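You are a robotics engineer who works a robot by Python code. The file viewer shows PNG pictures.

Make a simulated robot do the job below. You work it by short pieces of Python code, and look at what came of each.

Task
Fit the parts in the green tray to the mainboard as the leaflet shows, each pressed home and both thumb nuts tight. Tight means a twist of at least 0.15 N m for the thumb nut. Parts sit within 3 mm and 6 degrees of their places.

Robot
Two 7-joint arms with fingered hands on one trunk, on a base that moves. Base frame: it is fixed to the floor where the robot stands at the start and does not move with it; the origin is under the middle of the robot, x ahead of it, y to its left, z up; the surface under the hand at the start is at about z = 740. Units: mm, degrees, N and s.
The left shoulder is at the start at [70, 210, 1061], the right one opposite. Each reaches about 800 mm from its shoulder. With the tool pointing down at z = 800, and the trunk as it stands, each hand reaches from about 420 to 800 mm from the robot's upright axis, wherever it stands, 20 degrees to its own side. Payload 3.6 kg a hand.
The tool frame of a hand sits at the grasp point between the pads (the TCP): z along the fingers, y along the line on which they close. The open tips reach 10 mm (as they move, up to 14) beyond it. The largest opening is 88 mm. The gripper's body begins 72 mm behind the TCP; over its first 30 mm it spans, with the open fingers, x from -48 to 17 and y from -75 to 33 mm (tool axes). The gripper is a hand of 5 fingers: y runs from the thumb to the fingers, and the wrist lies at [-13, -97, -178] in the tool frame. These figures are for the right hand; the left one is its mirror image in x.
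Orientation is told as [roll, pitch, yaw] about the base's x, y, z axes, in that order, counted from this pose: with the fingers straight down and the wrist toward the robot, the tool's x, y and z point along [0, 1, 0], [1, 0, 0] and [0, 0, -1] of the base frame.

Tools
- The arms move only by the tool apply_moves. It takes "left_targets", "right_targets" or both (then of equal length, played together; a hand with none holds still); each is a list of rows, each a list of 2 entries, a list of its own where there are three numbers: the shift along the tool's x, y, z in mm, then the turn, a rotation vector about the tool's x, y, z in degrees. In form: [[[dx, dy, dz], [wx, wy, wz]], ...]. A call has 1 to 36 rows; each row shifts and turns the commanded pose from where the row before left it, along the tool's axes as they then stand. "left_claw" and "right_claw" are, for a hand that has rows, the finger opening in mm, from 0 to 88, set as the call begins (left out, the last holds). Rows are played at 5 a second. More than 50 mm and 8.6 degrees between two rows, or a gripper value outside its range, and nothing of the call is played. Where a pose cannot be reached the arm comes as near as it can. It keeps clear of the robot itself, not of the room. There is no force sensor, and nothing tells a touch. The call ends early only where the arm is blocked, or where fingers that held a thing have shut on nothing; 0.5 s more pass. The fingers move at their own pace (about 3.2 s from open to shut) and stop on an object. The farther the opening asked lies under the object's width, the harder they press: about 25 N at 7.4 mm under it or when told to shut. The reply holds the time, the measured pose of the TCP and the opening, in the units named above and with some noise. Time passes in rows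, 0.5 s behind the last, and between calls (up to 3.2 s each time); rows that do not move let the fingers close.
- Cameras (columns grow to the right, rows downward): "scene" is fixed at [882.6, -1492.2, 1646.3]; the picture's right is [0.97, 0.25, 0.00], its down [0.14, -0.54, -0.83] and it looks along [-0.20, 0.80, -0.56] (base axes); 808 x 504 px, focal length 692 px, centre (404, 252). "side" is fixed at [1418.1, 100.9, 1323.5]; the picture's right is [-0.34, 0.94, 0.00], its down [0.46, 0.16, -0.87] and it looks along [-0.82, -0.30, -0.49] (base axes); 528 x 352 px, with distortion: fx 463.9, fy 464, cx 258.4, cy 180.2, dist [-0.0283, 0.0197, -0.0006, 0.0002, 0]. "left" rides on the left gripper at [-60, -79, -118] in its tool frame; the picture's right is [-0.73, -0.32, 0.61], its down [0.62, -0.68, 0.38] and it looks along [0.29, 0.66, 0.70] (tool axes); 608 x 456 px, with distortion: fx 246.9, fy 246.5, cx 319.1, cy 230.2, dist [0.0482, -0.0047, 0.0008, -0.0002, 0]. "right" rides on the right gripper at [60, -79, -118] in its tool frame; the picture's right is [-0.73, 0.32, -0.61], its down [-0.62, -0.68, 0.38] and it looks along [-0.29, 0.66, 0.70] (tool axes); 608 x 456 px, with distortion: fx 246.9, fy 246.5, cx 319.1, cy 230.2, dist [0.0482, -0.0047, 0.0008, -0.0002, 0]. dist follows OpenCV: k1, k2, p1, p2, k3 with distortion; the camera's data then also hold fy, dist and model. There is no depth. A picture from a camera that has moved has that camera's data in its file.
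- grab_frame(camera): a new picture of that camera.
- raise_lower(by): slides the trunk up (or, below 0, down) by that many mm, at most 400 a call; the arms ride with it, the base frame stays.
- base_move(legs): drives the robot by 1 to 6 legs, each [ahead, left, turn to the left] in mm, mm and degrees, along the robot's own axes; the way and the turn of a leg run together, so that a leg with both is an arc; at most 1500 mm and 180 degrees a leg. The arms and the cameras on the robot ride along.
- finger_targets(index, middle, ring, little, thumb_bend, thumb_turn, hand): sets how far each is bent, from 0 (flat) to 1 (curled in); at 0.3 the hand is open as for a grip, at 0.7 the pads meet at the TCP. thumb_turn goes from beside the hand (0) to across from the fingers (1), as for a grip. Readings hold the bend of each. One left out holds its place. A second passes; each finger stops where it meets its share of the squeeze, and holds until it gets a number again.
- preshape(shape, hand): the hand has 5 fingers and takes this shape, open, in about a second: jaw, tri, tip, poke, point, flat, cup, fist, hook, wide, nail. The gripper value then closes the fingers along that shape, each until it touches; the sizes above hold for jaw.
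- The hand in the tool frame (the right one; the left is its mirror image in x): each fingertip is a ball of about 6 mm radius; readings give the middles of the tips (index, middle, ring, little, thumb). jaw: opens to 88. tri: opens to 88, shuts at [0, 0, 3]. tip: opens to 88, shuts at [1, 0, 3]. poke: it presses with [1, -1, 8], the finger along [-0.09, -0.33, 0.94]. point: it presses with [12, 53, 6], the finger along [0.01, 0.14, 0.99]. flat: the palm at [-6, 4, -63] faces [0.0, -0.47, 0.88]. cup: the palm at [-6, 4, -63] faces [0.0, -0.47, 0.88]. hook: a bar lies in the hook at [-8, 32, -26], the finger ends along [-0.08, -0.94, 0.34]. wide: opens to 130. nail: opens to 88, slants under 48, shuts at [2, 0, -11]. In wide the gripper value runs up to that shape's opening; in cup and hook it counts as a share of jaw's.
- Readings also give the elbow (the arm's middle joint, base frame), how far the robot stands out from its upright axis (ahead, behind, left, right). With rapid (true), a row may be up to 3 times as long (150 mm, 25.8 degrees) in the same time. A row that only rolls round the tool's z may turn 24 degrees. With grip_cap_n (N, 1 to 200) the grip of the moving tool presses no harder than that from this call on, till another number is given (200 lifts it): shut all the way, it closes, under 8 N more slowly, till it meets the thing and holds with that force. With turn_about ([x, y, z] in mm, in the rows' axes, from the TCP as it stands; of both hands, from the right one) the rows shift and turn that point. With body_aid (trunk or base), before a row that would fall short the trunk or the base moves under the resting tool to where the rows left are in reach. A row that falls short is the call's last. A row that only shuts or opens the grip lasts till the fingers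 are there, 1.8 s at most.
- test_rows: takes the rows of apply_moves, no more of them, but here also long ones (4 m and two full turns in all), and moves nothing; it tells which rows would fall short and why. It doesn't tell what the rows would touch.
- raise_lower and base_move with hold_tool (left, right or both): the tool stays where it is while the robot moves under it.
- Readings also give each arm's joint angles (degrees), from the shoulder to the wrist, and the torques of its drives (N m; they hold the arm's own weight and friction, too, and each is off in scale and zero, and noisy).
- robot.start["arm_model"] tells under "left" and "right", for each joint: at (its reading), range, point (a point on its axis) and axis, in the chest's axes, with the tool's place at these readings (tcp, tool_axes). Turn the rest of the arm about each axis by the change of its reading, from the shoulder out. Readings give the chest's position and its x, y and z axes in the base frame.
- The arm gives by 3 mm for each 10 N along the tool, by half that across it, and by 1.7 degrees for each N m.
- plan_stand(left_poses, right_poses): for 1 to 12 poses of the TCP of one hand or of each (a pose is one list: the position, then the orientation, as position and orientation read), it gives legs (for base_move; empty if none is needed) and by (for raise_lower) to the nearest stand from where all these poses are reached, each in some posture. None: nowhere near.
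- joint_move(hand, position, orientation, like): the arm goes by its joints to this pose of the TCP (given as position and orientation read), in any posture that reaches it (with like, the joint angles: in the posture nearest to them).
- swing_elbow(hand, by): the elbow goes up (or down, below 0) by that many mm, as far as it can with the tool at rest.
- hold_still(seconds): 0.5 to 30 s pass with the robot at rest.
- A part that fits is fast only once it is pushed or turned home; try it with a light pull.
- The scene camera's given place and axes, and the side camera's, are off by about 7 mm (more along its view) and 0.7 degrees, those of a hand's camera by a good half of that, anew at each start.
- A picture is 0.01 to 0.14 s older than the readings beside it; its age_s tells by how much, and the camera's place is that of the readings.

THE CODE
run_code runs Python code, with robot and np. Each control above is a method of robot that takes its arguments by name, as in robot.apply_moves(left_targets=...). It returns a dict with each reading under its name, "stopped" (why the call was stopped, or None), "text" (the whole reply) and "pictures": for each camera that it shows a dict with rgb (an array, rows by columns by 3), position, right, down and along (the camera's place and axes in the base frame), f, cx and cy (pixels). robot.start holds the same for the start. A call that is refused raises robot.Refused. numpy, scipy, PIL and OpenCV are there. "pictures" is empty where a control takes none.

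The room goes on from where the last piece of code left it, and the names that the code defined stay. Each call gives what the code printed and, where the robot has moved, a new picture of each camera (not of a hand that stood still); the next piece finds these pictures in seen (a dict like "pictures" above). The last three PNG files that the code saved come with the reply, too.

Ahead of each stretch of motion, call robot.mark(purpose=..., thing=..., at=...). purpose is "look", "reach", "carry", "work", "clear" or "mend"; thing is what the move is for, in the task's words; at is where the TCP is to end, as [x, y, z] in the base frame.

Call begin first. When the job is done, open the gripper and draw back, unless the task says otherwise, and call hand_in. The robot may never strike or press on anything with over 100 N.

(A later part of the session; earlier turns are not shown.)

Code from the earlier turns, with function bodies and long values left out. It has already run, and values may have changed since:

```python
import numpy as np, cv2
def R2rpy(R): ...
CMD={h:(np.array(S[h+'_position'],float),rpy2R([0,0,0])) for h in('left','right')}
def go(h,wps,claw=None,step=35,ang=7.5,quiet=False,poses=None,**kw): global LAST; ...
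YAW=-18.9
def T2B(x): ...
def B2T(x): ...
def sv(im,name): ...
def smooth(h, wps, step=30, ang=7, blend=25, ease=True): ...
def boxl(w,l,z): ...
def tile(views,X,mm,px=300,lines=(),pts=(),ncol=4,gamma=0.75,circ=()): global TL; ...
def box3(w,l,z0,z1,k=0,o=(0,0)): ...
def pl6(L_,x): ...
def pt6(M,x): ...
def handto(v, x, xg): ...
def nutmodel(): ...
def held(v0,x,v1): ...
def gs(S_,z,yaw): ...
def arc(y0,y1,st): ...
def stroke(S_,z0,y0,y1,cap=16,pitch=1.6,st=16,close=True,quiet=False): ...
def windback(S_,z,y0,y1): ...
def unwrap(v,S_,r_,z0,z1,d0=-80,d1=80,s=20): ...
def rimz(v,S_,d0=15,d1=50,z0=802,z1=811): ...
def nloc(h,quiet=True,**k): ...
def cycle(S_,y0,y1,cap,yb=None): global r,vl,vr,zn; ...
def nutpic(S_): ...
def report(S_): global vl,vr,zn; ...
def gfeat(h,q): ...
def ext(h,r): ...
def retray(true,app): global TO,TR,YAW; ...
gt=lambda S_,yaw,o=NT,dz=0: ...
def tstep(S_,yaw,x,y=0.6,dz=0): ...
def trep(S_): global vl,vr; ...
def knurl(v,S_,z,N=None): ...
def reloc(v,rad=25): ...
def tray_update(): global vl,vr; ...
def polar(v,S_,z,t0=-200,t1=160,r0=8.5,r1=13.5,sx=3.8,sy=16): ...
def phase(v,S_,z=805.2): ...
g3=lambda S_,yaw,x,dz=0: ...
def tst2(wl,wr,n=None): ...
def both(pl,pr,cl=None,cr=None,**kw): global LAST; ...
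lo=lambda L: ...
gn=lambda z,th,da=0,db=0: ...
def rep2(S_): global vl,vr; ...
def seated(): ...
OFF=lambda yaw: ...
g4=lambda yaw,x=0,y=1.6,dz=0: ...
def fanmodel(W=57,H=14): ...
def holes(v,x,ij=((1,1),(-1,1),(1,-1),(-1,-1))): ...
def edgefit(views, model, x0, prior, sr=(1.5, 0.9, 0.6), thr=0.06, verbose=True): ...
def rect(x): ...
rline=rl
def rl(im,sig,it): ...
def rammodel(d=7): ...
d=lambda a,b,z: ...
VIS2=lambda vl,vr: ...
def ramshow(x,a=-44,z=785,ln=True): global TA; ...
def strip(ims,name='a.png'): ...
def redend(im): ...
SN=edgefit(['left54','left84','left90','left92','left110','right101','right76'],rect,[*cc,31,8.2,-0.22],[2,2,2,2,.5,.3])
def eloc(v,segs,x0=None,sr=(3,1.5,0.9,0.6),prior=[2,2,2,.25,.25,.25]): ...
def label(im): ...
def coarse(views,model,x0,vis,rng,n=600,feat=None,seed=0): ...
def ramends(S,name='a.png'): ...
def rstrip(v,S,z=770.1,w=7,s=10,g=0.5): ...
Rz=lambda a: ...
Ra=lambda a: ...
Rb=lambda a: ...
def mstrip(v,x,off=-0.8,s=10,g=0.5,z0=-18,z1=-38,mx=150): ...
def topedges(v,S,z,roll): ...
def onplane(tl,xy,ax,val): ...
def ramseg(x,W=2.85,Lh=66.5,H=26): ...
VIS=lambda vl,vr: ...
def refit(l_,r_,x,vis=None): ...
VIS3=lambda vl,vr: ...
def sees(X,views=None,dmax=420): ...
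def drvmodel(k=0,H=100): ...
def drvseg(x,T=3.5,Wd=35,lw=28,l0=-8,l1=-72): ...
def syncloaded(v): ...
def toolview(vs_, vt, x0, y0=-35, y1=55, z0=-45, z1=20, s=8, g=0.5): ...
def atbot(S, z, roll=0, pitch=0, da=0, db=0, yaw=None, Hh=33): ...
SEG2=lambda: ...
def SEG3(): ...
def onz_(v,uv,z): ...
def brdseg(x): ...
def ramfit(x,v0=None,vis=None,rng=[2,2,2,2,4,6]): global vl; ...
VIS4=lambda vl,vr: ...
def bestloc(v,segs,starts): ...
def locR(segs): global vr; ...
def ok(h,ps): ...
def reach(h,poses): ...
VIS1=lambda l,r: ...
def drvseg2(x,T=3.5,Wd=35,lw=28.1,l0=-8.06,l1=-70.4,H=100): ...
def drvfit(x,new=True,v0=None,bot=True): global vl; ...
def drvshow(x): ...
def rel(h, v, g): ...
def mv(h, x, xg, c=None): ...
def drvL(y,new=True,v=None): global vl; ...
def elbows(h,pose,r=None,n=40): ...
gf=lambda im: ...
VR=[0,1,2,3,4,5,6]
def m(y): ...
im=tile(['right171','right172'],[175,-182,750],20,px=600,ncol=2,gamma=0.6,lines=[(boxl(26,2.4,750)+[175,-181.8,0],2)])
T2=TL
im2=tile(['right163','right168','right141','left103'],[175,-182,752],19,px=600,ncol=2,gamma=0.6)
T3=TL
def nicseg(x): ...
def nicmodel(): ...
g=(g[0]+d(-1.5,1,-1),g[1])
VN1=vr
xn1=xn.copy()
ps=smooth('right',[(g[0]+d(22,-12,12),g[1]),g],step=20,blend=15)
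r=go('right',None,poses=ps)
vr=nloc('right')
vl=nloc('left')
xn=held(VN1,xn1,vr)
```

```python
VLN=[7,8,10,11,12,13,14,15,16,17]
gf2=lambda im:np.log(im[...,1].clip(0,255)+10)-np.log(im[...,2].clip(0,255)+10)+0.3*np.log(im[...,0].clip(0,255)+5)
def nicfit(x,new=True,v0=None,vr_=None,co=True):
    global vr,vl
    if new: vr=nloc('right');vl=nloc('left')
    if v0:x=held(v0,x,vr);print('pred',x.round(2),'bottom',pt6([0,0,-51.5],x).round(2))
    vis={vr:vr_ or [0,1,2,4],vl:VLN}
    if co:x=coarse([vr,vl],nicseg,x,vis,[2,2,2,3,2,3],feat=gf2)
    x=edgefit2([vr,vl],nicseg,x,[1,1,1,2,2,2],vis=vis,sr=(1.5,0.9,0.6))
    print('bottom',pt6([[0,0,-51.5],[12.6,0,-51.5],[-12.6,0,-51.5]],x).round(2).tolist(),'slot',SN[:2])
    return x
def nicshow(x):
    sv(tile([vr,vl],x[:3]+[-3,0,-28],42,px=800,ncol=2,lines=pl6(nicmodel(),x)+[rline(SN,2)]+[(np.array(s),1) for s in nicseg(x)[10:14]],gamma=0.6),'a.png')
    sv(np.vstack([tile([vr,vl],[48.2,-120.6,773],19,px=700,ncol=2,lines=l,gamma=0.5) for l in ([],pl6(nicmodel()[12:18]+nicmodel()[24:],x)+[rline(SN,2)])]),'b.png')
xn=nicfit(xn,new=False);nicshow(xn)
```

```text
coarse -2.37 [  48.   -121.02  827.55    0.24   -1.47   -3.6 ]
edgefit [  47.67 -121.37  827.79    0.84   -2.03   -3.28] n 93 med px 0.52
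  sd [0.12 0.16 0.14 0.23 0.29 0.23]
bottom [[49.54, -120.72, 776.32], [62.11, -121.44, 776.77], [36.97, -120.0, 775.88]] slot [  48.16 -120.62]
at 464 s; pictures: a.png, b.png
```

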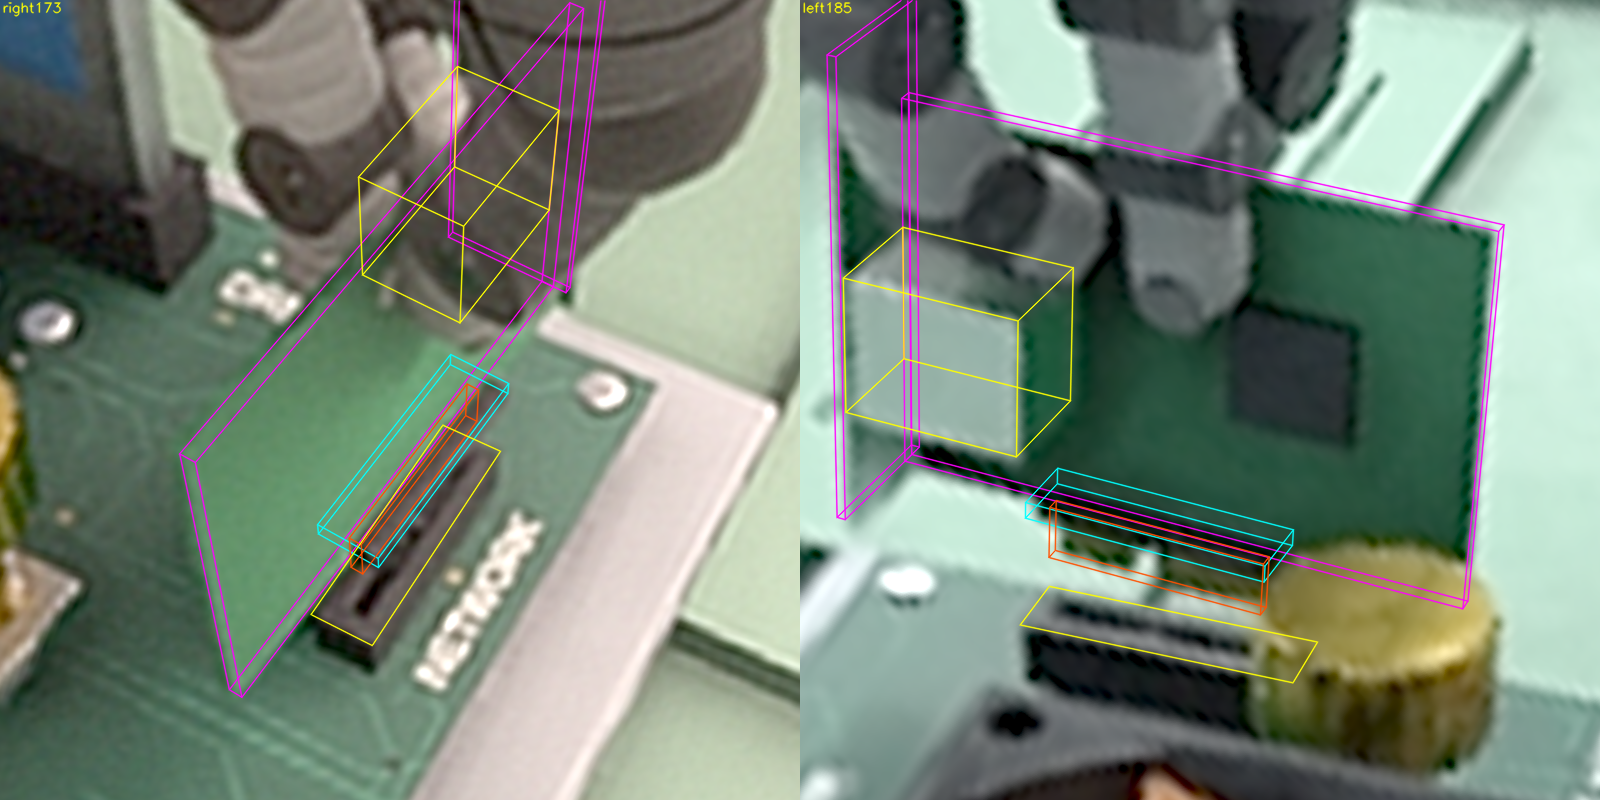

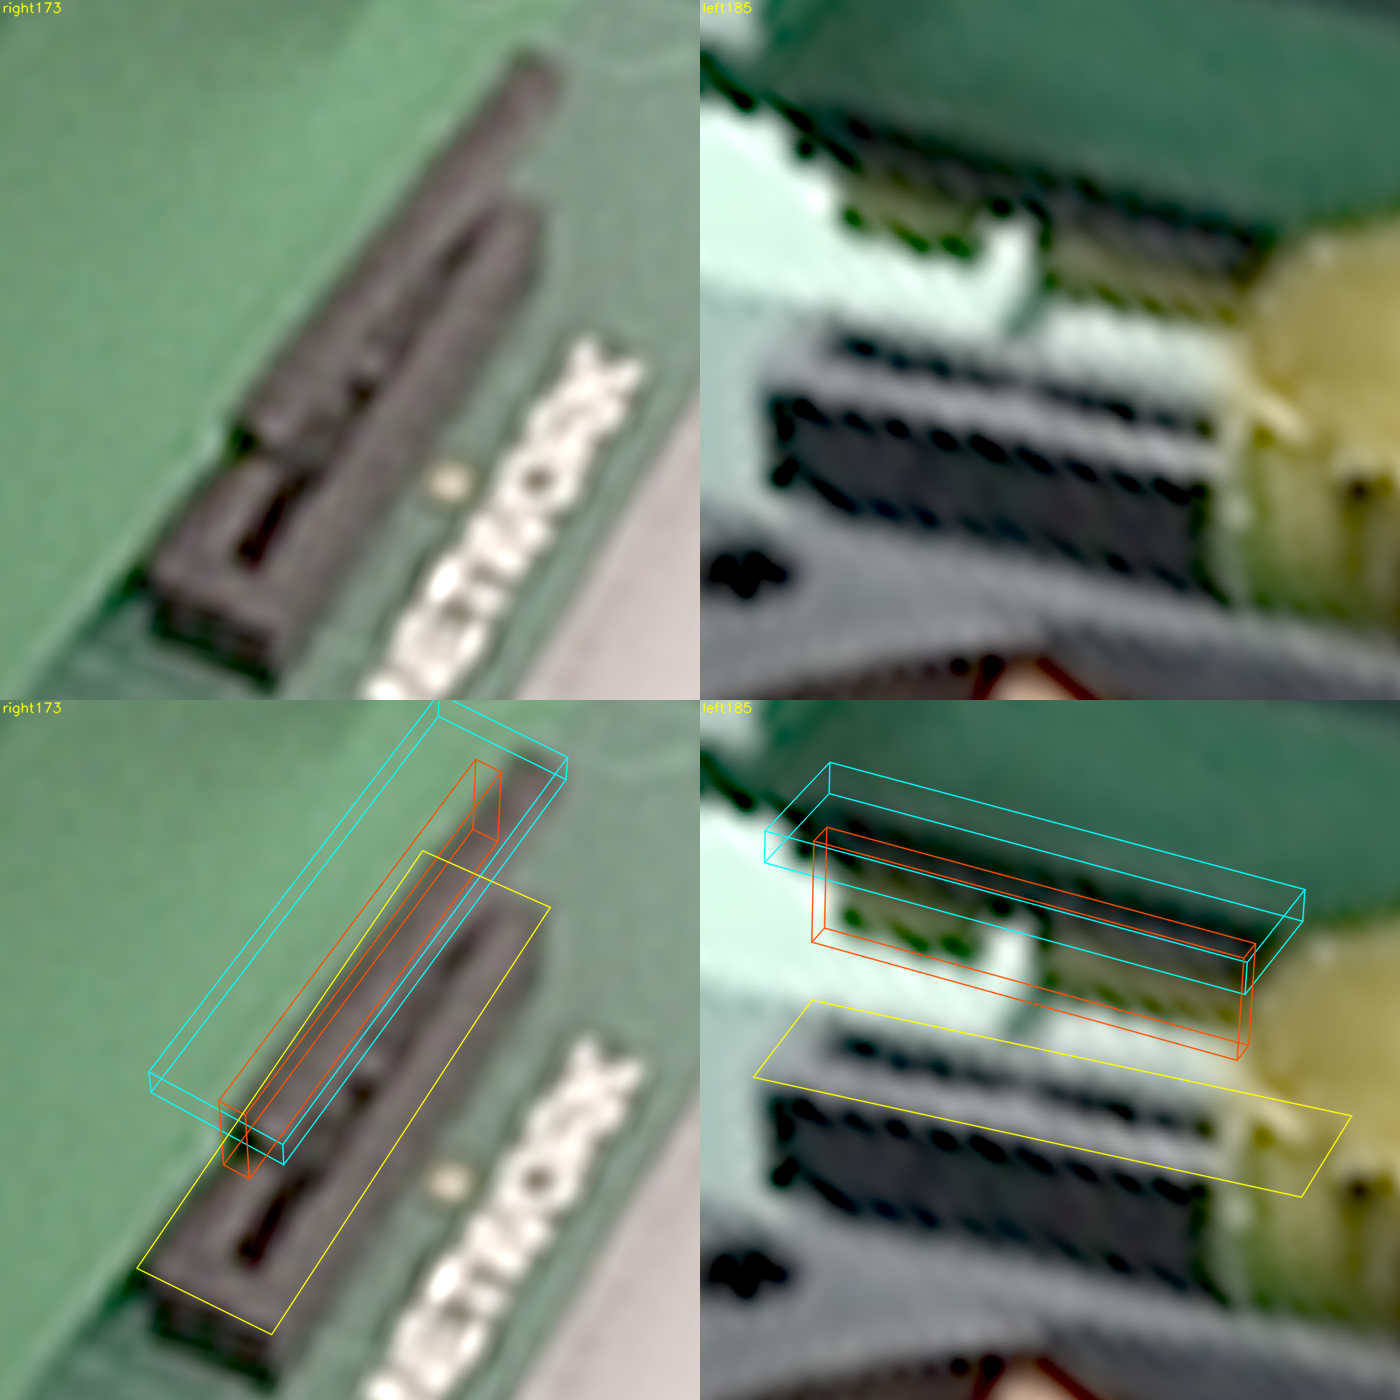

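```python
def nicseg(x):
    a0,H,s0,s1,sw,t=-35,44,-14,14,4.0,0.8
    e=x[6] if len(x)>6 else 0.75;f=x[7] if len(x)>7 else 0.3
    S=[((a0,t,0),(-12,t,0)),((a0,t,-1),(a0,t,-H+1)),((a0,-t,-H),(s0-6,-t,-H)),
       ((s0,-sw,-45),(s1,-sw,-45)),((s0,-1.3,-43),(s1,-1.3,-43)),((s1,-1.3,-43),(s1,-sw,-43)),((s0,-1.3,-45),(s0,-sw,-45)),
       ((a0,-t,-e),(-14,-t,-e)),((a0+e,-t,-1),(a0+e,-t,-26)),((a0,t,-H),(s0-3,t,-H)),
       ((-9.8,1,-12.3),(-22.8,1,-12.3)),((-22.8,1,-12.3),(-22.8,1,-25.7)),((-9.8,3.6,-12.3),(-9.8,3.6,-25.7)),((-9.8,3.6,-25.7),(-22.8,3.6,-25.7)),
       ((10.4,13.6,-15+f),(30.5,13.6,-15+f)),((10.4-f,13.6,-15),(10.4-f,13.6,-31)),((10.4,13.6,-31-f),(30.5,13.6,-31-f)),((31.4-e,14.5,2),(31.4-e,14.5,-14)),
       ((17,t,-H+e),(29,t,-H+e)),((-9,t,-51.5+e),(12,t,-51.5+e)),((7,-sw,-45),(s1,-sw,-45))]
    return [tuple(pt6(s,x[:6])) for s in S]
VLN=[7,8,15,16,17,18]
x=edgefit2([vr,vl],nicseg,np.r_[xn+[0,0,0,0,1,0],0.75,0.3],[1,1,1,2,2,2,0.1,0.05],vis={vr:[0,1,2,4,5,20],vl:VLN},sr=(1.5,0.9,0.6))
print('bottom',pt6([[0,0,-51.5],[12.6,0,-51.5],[-12.6,0,-51.5]],x[:6]).round(2).tolist(),'slot',SN[:2])
nicshow(x[:6])
sv(tile([vr,vl],x[:3]+[-3,0,-28],42,px=900,ncol=2,lines=[(T2B(np.array(s)),0) for s in nicseg(x)],gamma=0.6),'a.png')
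```

```text
edgefit [  47.78 -121.19  827.32    0.93   -1.67   -2.89    0.84    0.29] n 69 med px 0.14
  sd [0.09 0.17 0.11 0.24 0.15 0.27 0.11 0.05]
bottom [[49.33, -120.43, 775.85], [61.91, -121.06, 776.22], [36.75, -119.79, 775.48]] slot [  48.16 -120.62]
at 464 s; pictures: b.png, a.png
```

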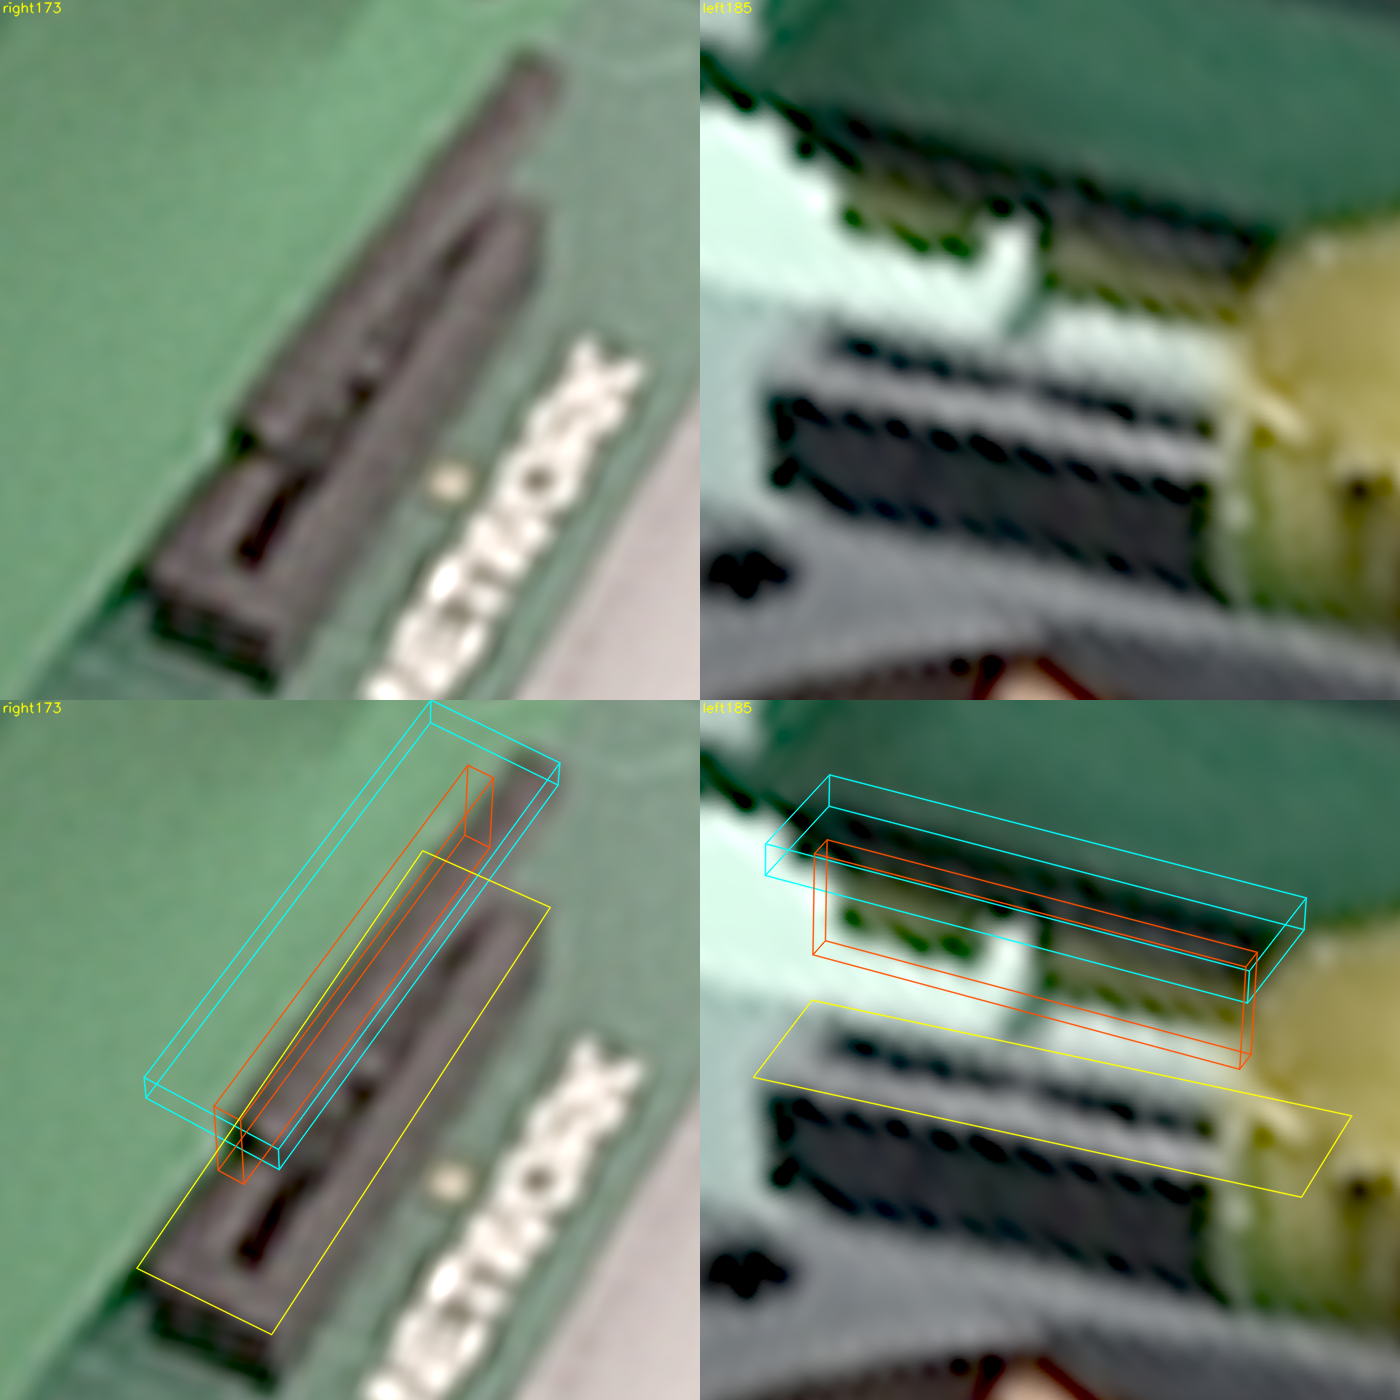

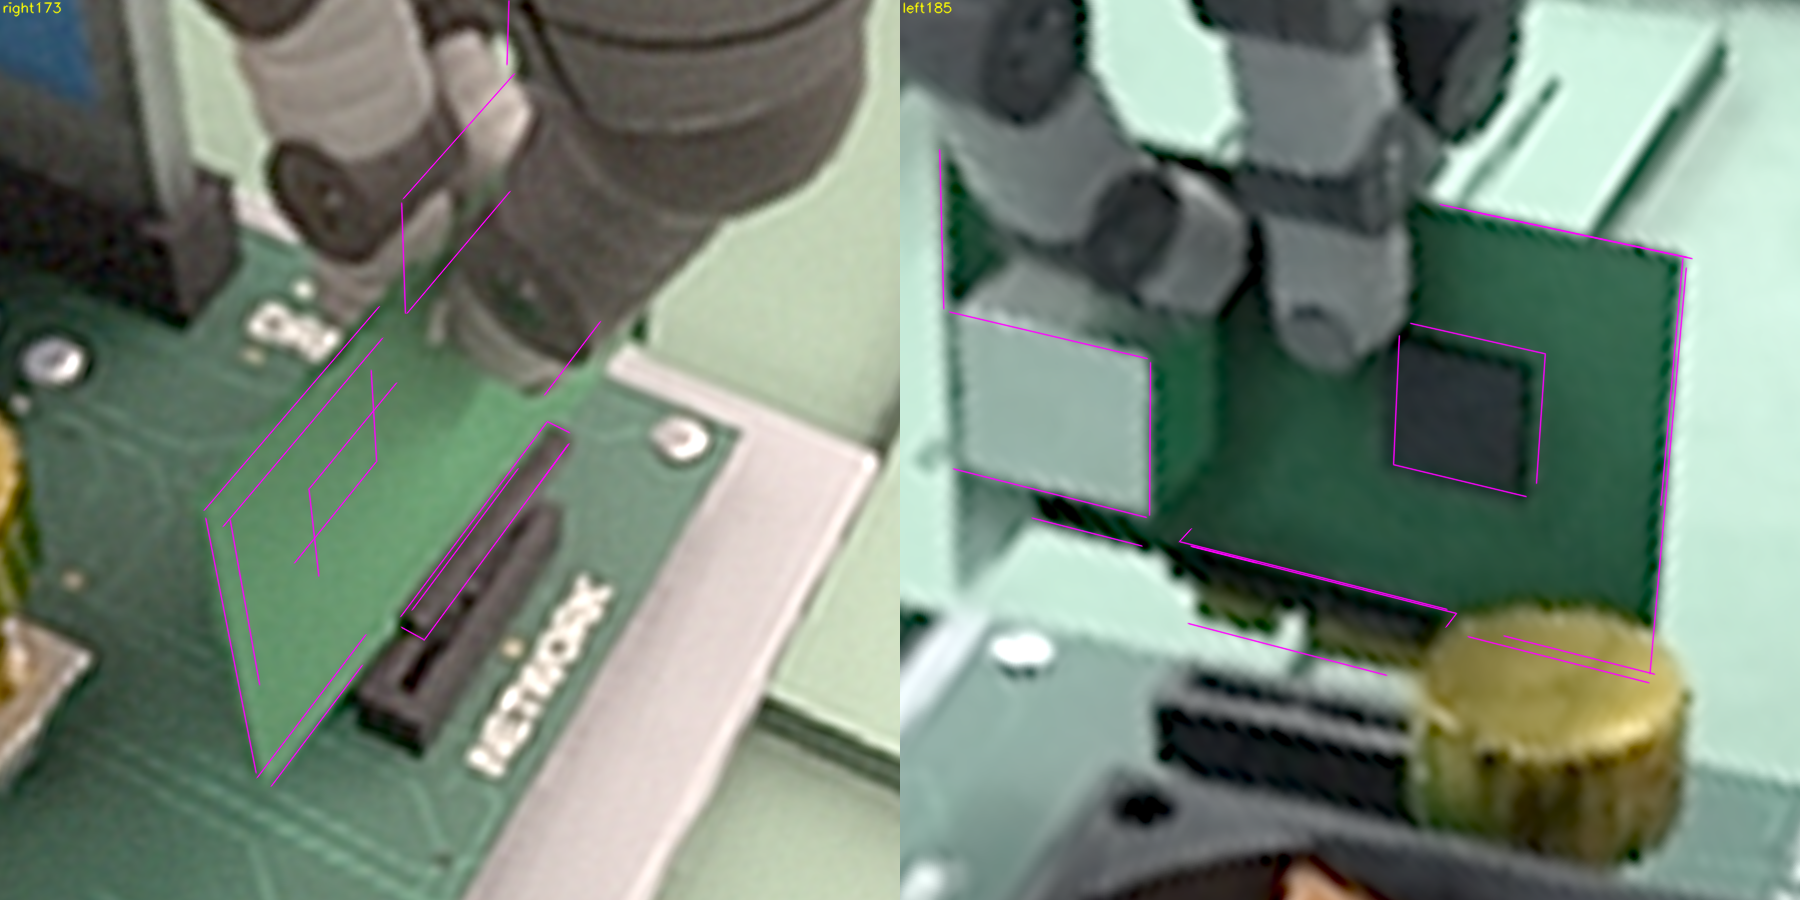

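```python
xn=x[:6].copy()
def nicfit(x,new=True,v0=None,vr_=None,vl_=None,sr=(1.5,0.9,0.6)):
    global vr,vl
    if new: vr=nloc('right');vl=nloc('left')
    if v0:x=held(v0,x,vr);print('pred',x.round(2),'bottom',pt6([0,0,-51],x).round(2))
    x=edgefit2([vr,vl],nicseg,np.r_[x[:6],0.84,0.3],[1,1,1,2,2,2,0.02,0.02],vis={vr:vr_ or [0,1,2,4,5],vl:vl_ or VLN},sr=sr)[:6]
    print('bottom',pt6([[0,0,-51],[12.6,0,-51],[-12.6,0,-51]],x).round(2).tolist(),'slot',SN[:2])
    return x
g=mv('right',xn,atbot(SN,821.8,da=0.3,Hh=51));v0=vr
ps=[(g[0]+d(0,0,2.5),g[1]),g]
r=go('right',None,poses=ps);print(ext('right',r))
xn=nicfit(xn,v0=v0);nicshow(xn)
```

```text
t 464.8 stopped None
right pos [575.2, -90.3, 819.0] ori [-1.7, -2.8, 50.9] gap 0.3 | cmd [573.1 -89.9 815.9] [-1.6 -3.  50.8]
   q [92.2, 26.7, -104.3, 101.7, 81.0, -37.1, 9.6] tau [13.66, 1.06, 5.58, 0.14, 0.09, 0.68, -0.08]
   tips [[7.1, -0.6, 1.7], [-7.3, 4.8, 1.7], [-21.1, -3.7, -54.6], [-30.9, -2.9, -60.2], [-0.6, -8.6, 2.1]]
[-0.4  -0.41  0.27 -0.   -0.   -0.03]
right174 pnp n 17 rms px 0.07 | tool [  49.53 -118.66  818.26] cmd- [-1.18  1.76 -2.35]
left186 pnp n 18 rms px 0.13 | tool [ 37.05 109.47 850.35] cmd- [ 0.56  0.31 -0.32]
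pred [  48.36 -120.74  822.24   -0.17   -0.21   -0.5 ] bottom [  48.55 -120.89  771.24]
edgefit [  48.15 -120.93  822.      0.55    0.08    0.68    0.84    0.3 ] n 71 med px 0.17
  sd [0.09 0.16 0.1  0.23 0.16 0.22 0.02 0.02]
bottom [[48.08, -120.44, 771.0], [60.68, -120.29, 770.98], [35.48, -120.59, 771.02]] slot [  48.16 -120.62]
at 465 s; pictures: scene, right, side, a.png, b.png
```

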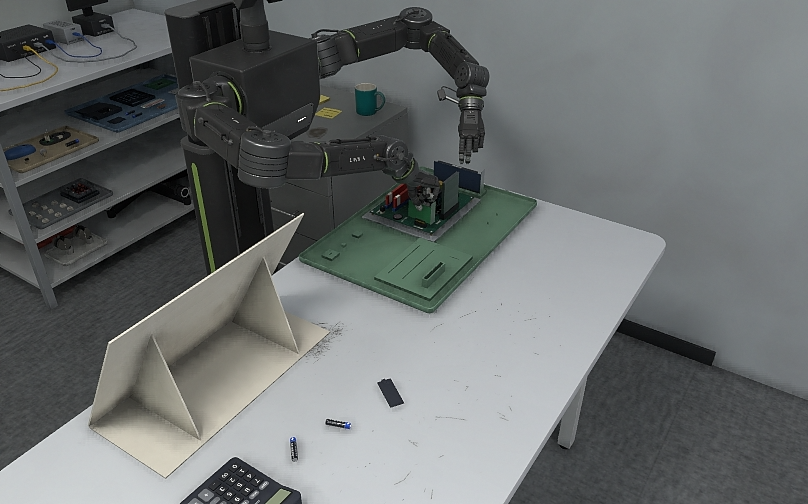

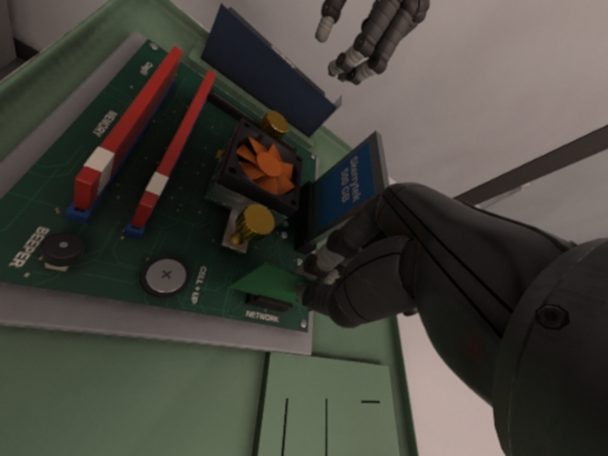

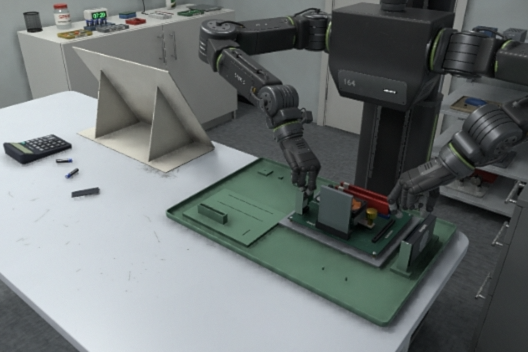

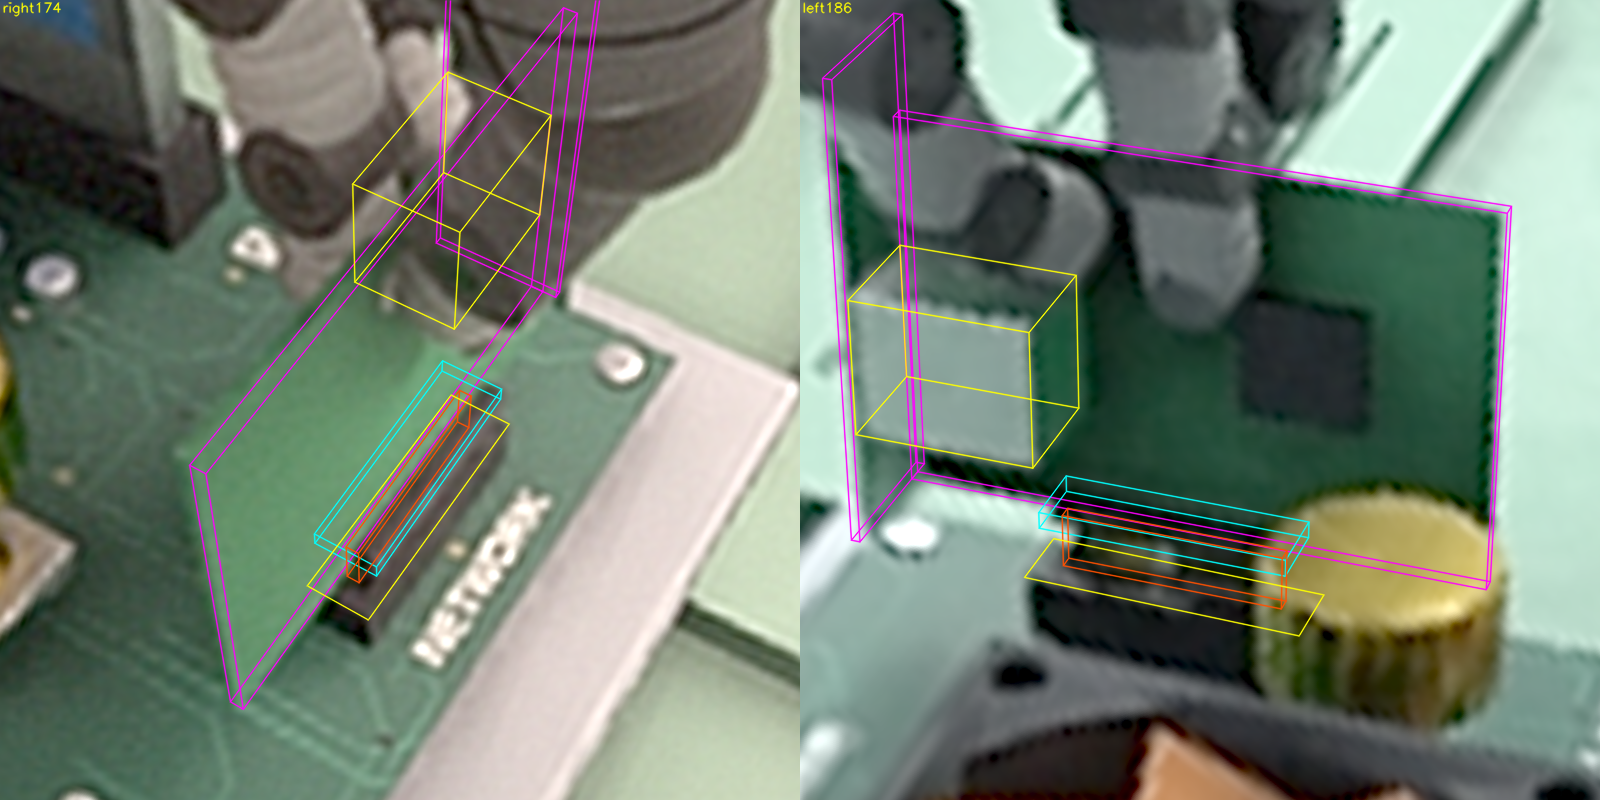

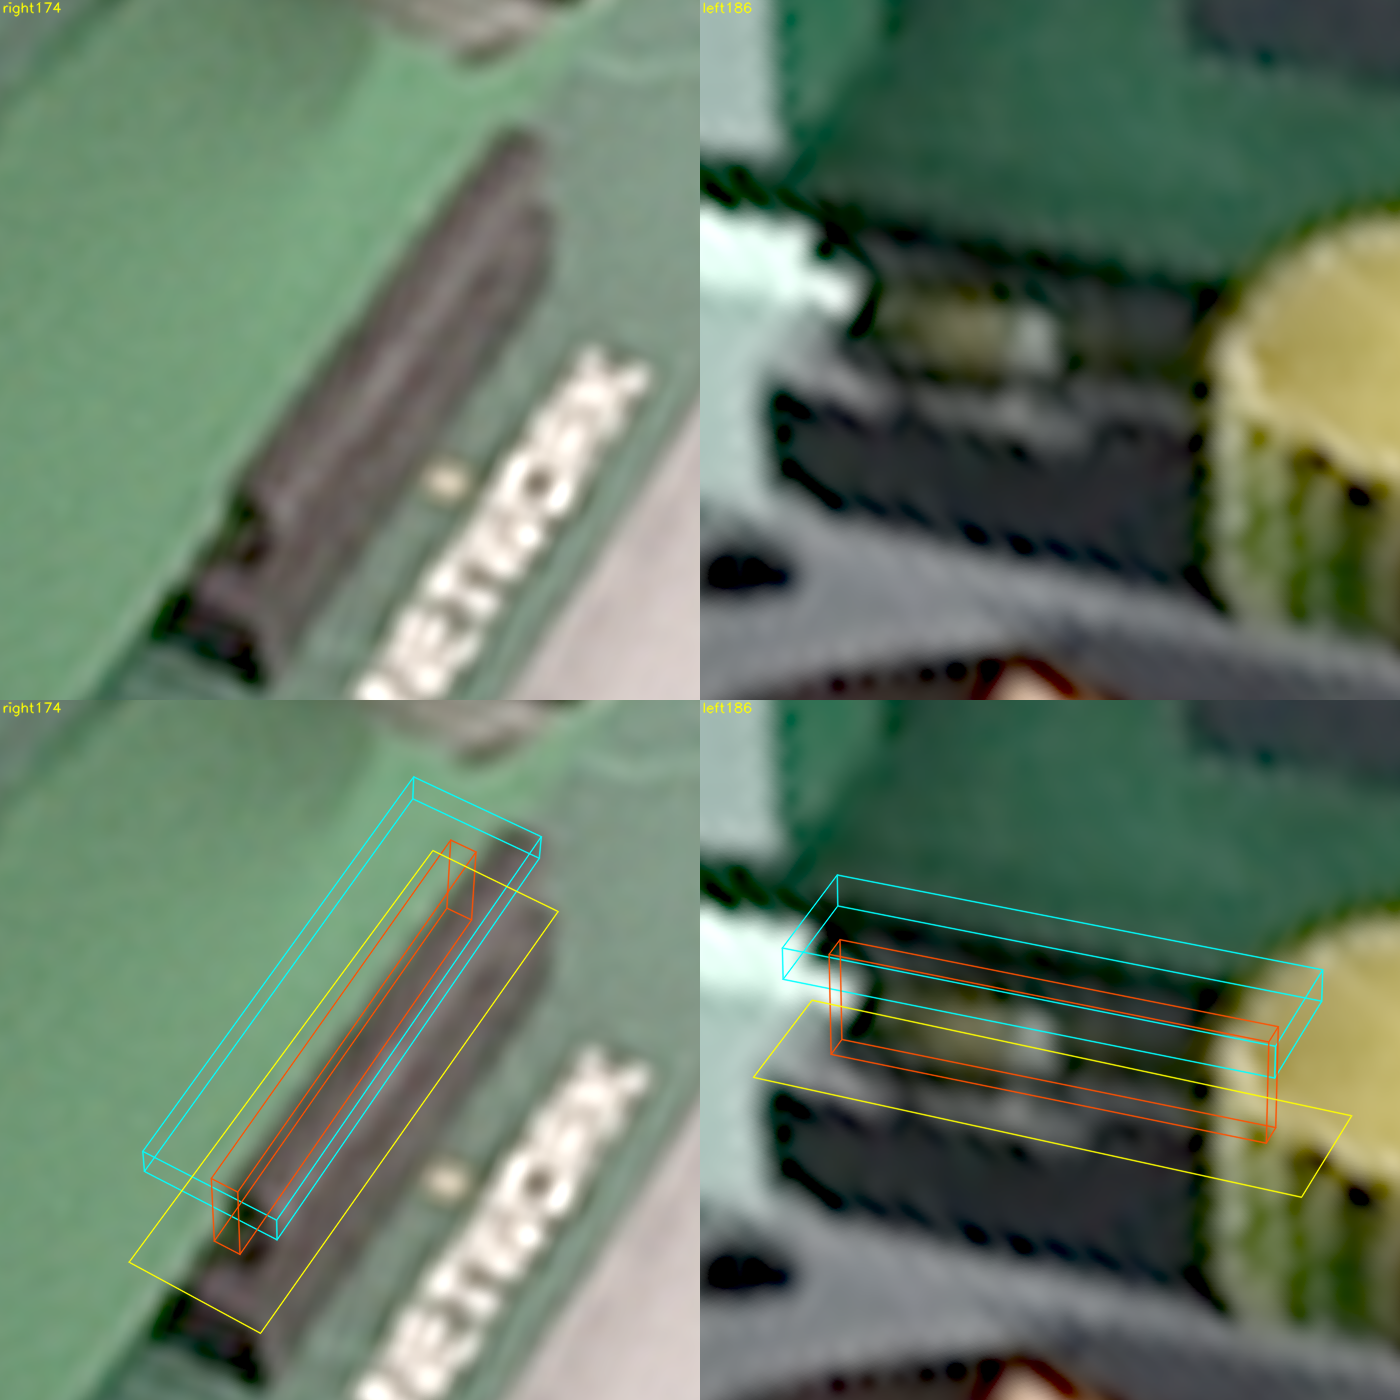

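```python
p,R=CMD['right'];v0=vr;xp=np.array([48.3,-120.6,822.2,0,-0.1,-0.5])
r=go('right',None,poses=[(p+d(0,0,-2.5),R),(p+d(0,0,-5),R)]);print(ext('right',r))
xn=nicfit(xp,v0=v0,vr_=[0,1,2,4]);nicshow(xn)
```

```text
t 465.5 stopped None
right pos [574.6, -90.2, 811.9] ori [-1.6, -2.8, 50.9] gap 0.3 | cmd [573.1 -89.9 810.9] [-1.6 -3.  50.8]
   q [91.5, 26.5, -104.5, 101.3, 80.5, -36.7, 9.6] tau [13.7, 0.39, 5.56, 0.27, -0.01, 0.66, 0.01]
   tips [[7.1, -0.6, 1.7], [-7.3, 4.8, 1.7], [-21.1, -3.7, -54.6], [-30.9, -2.9, -60.2], [-0.6, -8.6, 2.1]]
[-0.55 -1.19  0.8   0.    0.    0.08]
right175 pnp n 20 rms px 0.06 | tool [  49.84 -118.32  812.74] cmd- [-1.5   1.42 -1.82]
left187 pnp n 20 rms px 0.10 | tool [ 36.94 109.47 850.45] cmd- [ 0.67  0.31 -0.42]
pred [  48.62 -120.26  816.68   -0.01   -0.08   -0.51] bottom [  48.68 -120.27  765.68]
edgefit [  48.45 -120.48  816.57    0.67   -0.01    0.82    0.83    0.3 ] n 66 med px 0.16
  sd [0.09 0.14 0.11 0.19 0.23 0.24 0.02 0.02]
bottom [[48.45, -119.89, 765.57], [61.05, -119.71, 765.57], [35.85, -120.07, 765.57]] slot [  48.16 -120.62]
at 466 s; pictures: scene, right, side, a.png, b.png
```

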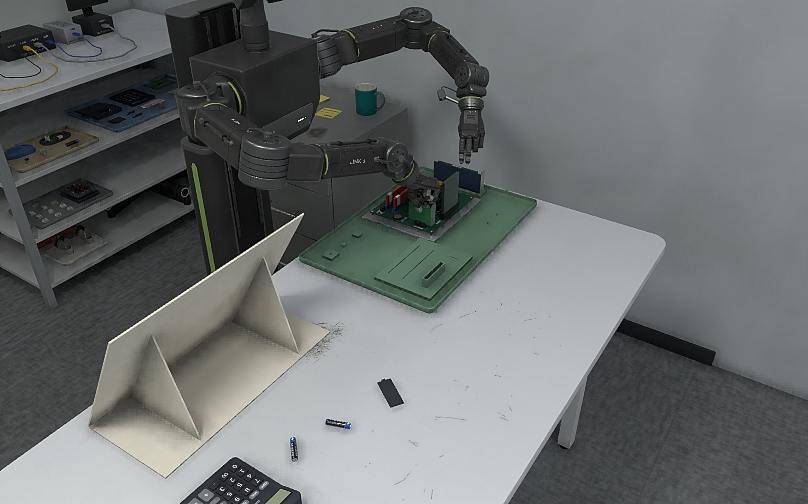

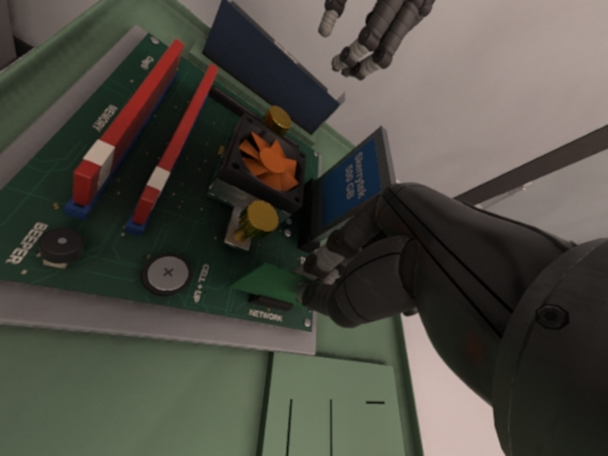

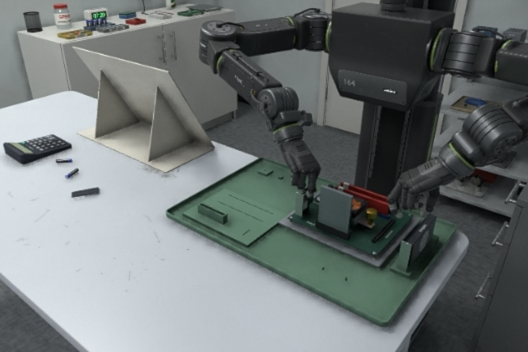

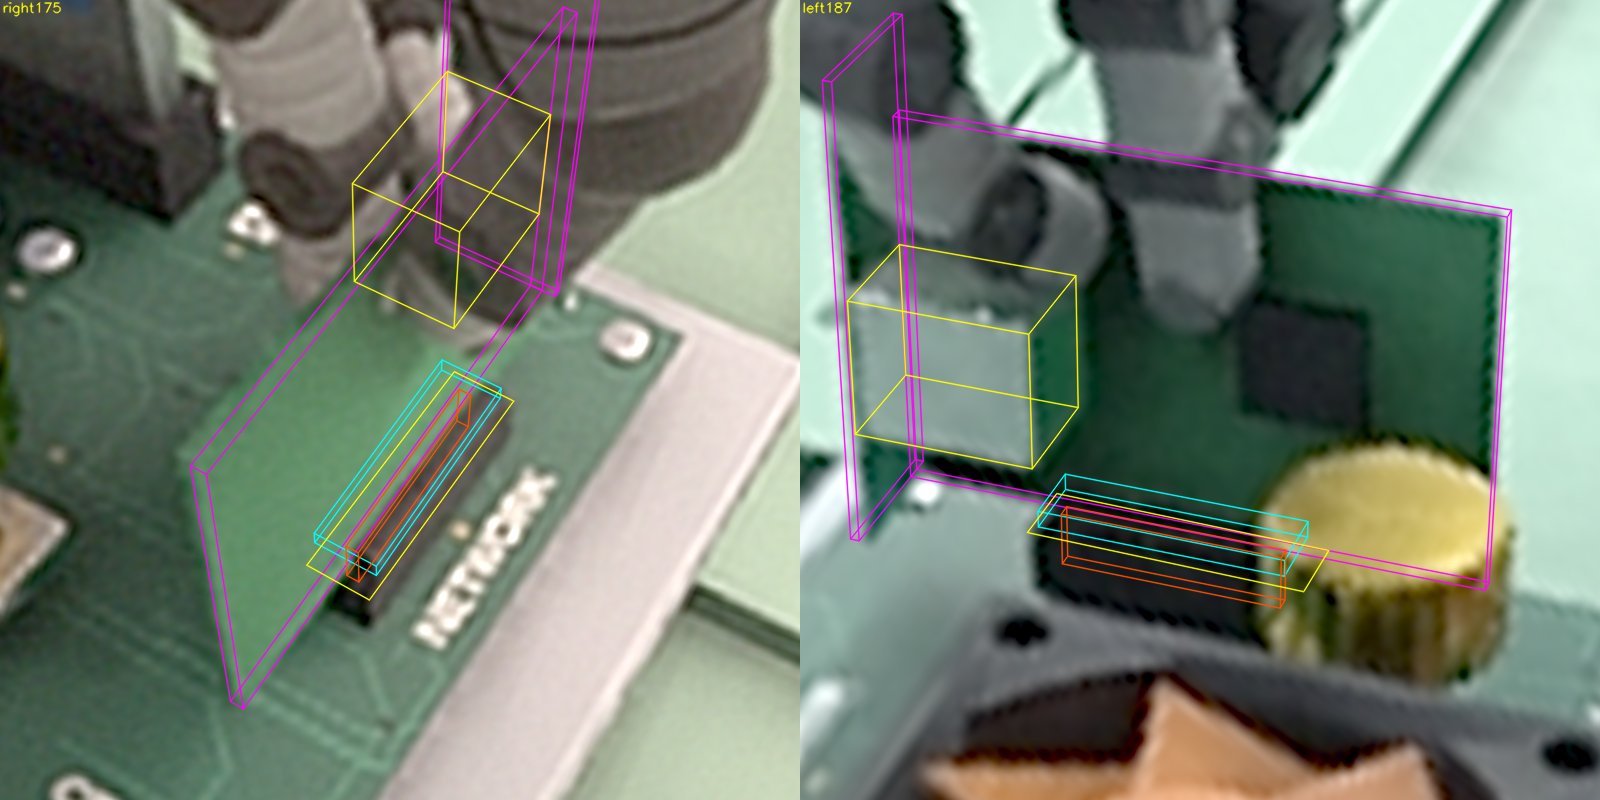

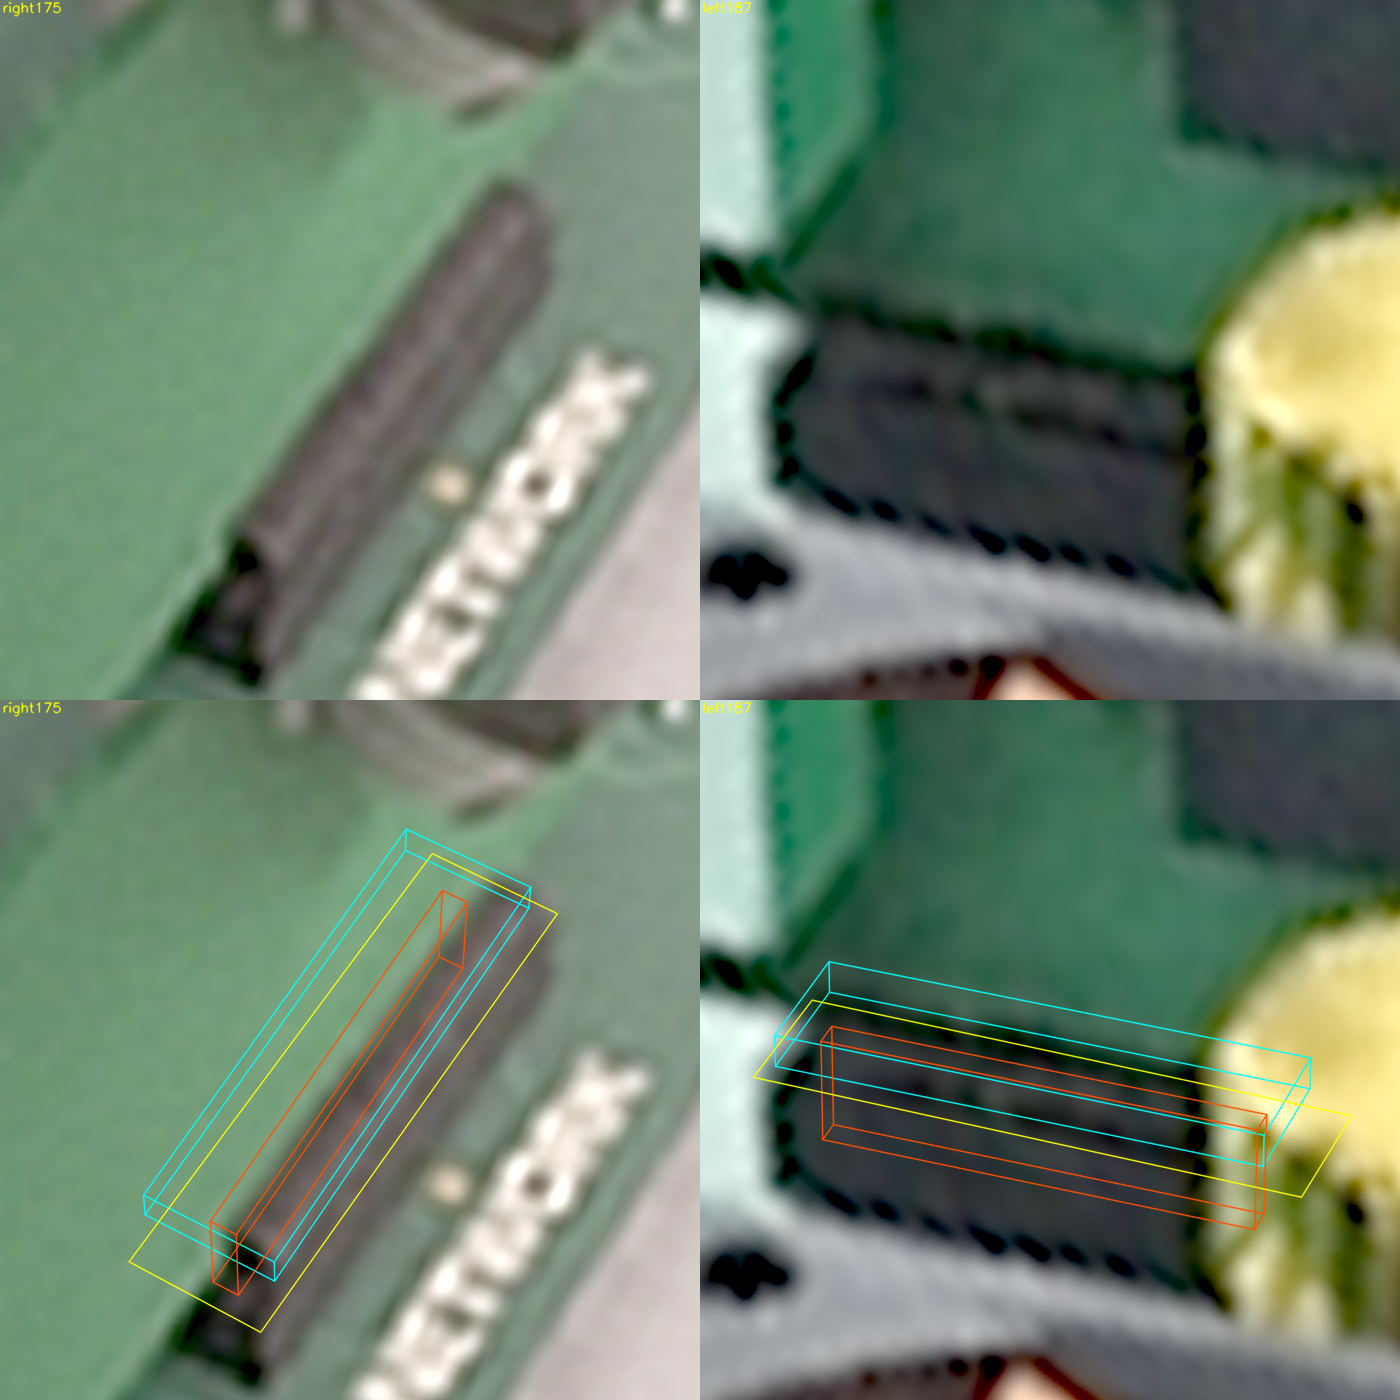

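```python
p,R=CMD['right']
robot.mark(purpose='work',thing='network card',at=list(map(float,T2B([49.6,-118.5,810]))))
r=go('right',None,poses=[(p+d(-0.1,-0.1,-3),R),(p+d(-0.2,-0.2,-6),R),(p+d(-0.2,-0.2,-9),R)],grip_cap_n=12);print(ext('right',r))
xn=nicfit(xn-[0,0,1,0,0,0],vr_=[1,2,4],vl_=[7,8,15,16,17]);nicshow(xn)
```

```text
t 466.5 stopped None
right pos [575.7, -89.8, 809.9] ori [-1.9, -3.2, 51.0] gap 0.3 | cmd [572.8 -90.  801.9] [-1.6 -3.  50.8]
   q [91.0, 26.4, -104.6, 101.1, 79.7, -36.3, 9.7] tau [7.05, -0.26, 0.42, 0.23, 0.25, -0.62, -0.08]
   tips [[7.1, -0.6, 1.7], [-7.0, 3.8, 1.0], [-21.1, -3.7, -54.6], [-30.9, -2.9, -60.2], [-0.6, -8.6, 2.1]]
[-0.42 -2.53 14.67  0.   -0.    0.05]
right176 pnp n 20 rms px 0.08 | tool [  49.43 -118.41  810.25] cmd- [-1.29  1.3  -8.34]
left188 pnp n 22 rms px 0.11 | tool [ 36.   109.08 850.66] cmd- [ 1.6   0.7  -0.63]
edgefit [  47.96 -120.47  815.41    0.29   -1.03    0.9     0.84    0.3 ] n 56 med px 0.15
  sd [0.1  0.27 0.17 0.41 0.24 0.28 0.02 0.02]
bottom [[48.88, -120.2, 764.42], [61.48, -120.0, 764.64], [36.28, -120.4, 764.19]] slot [  48.16 -120.62]
at 467 s; pictures: scene, side, a.png, b.png
```

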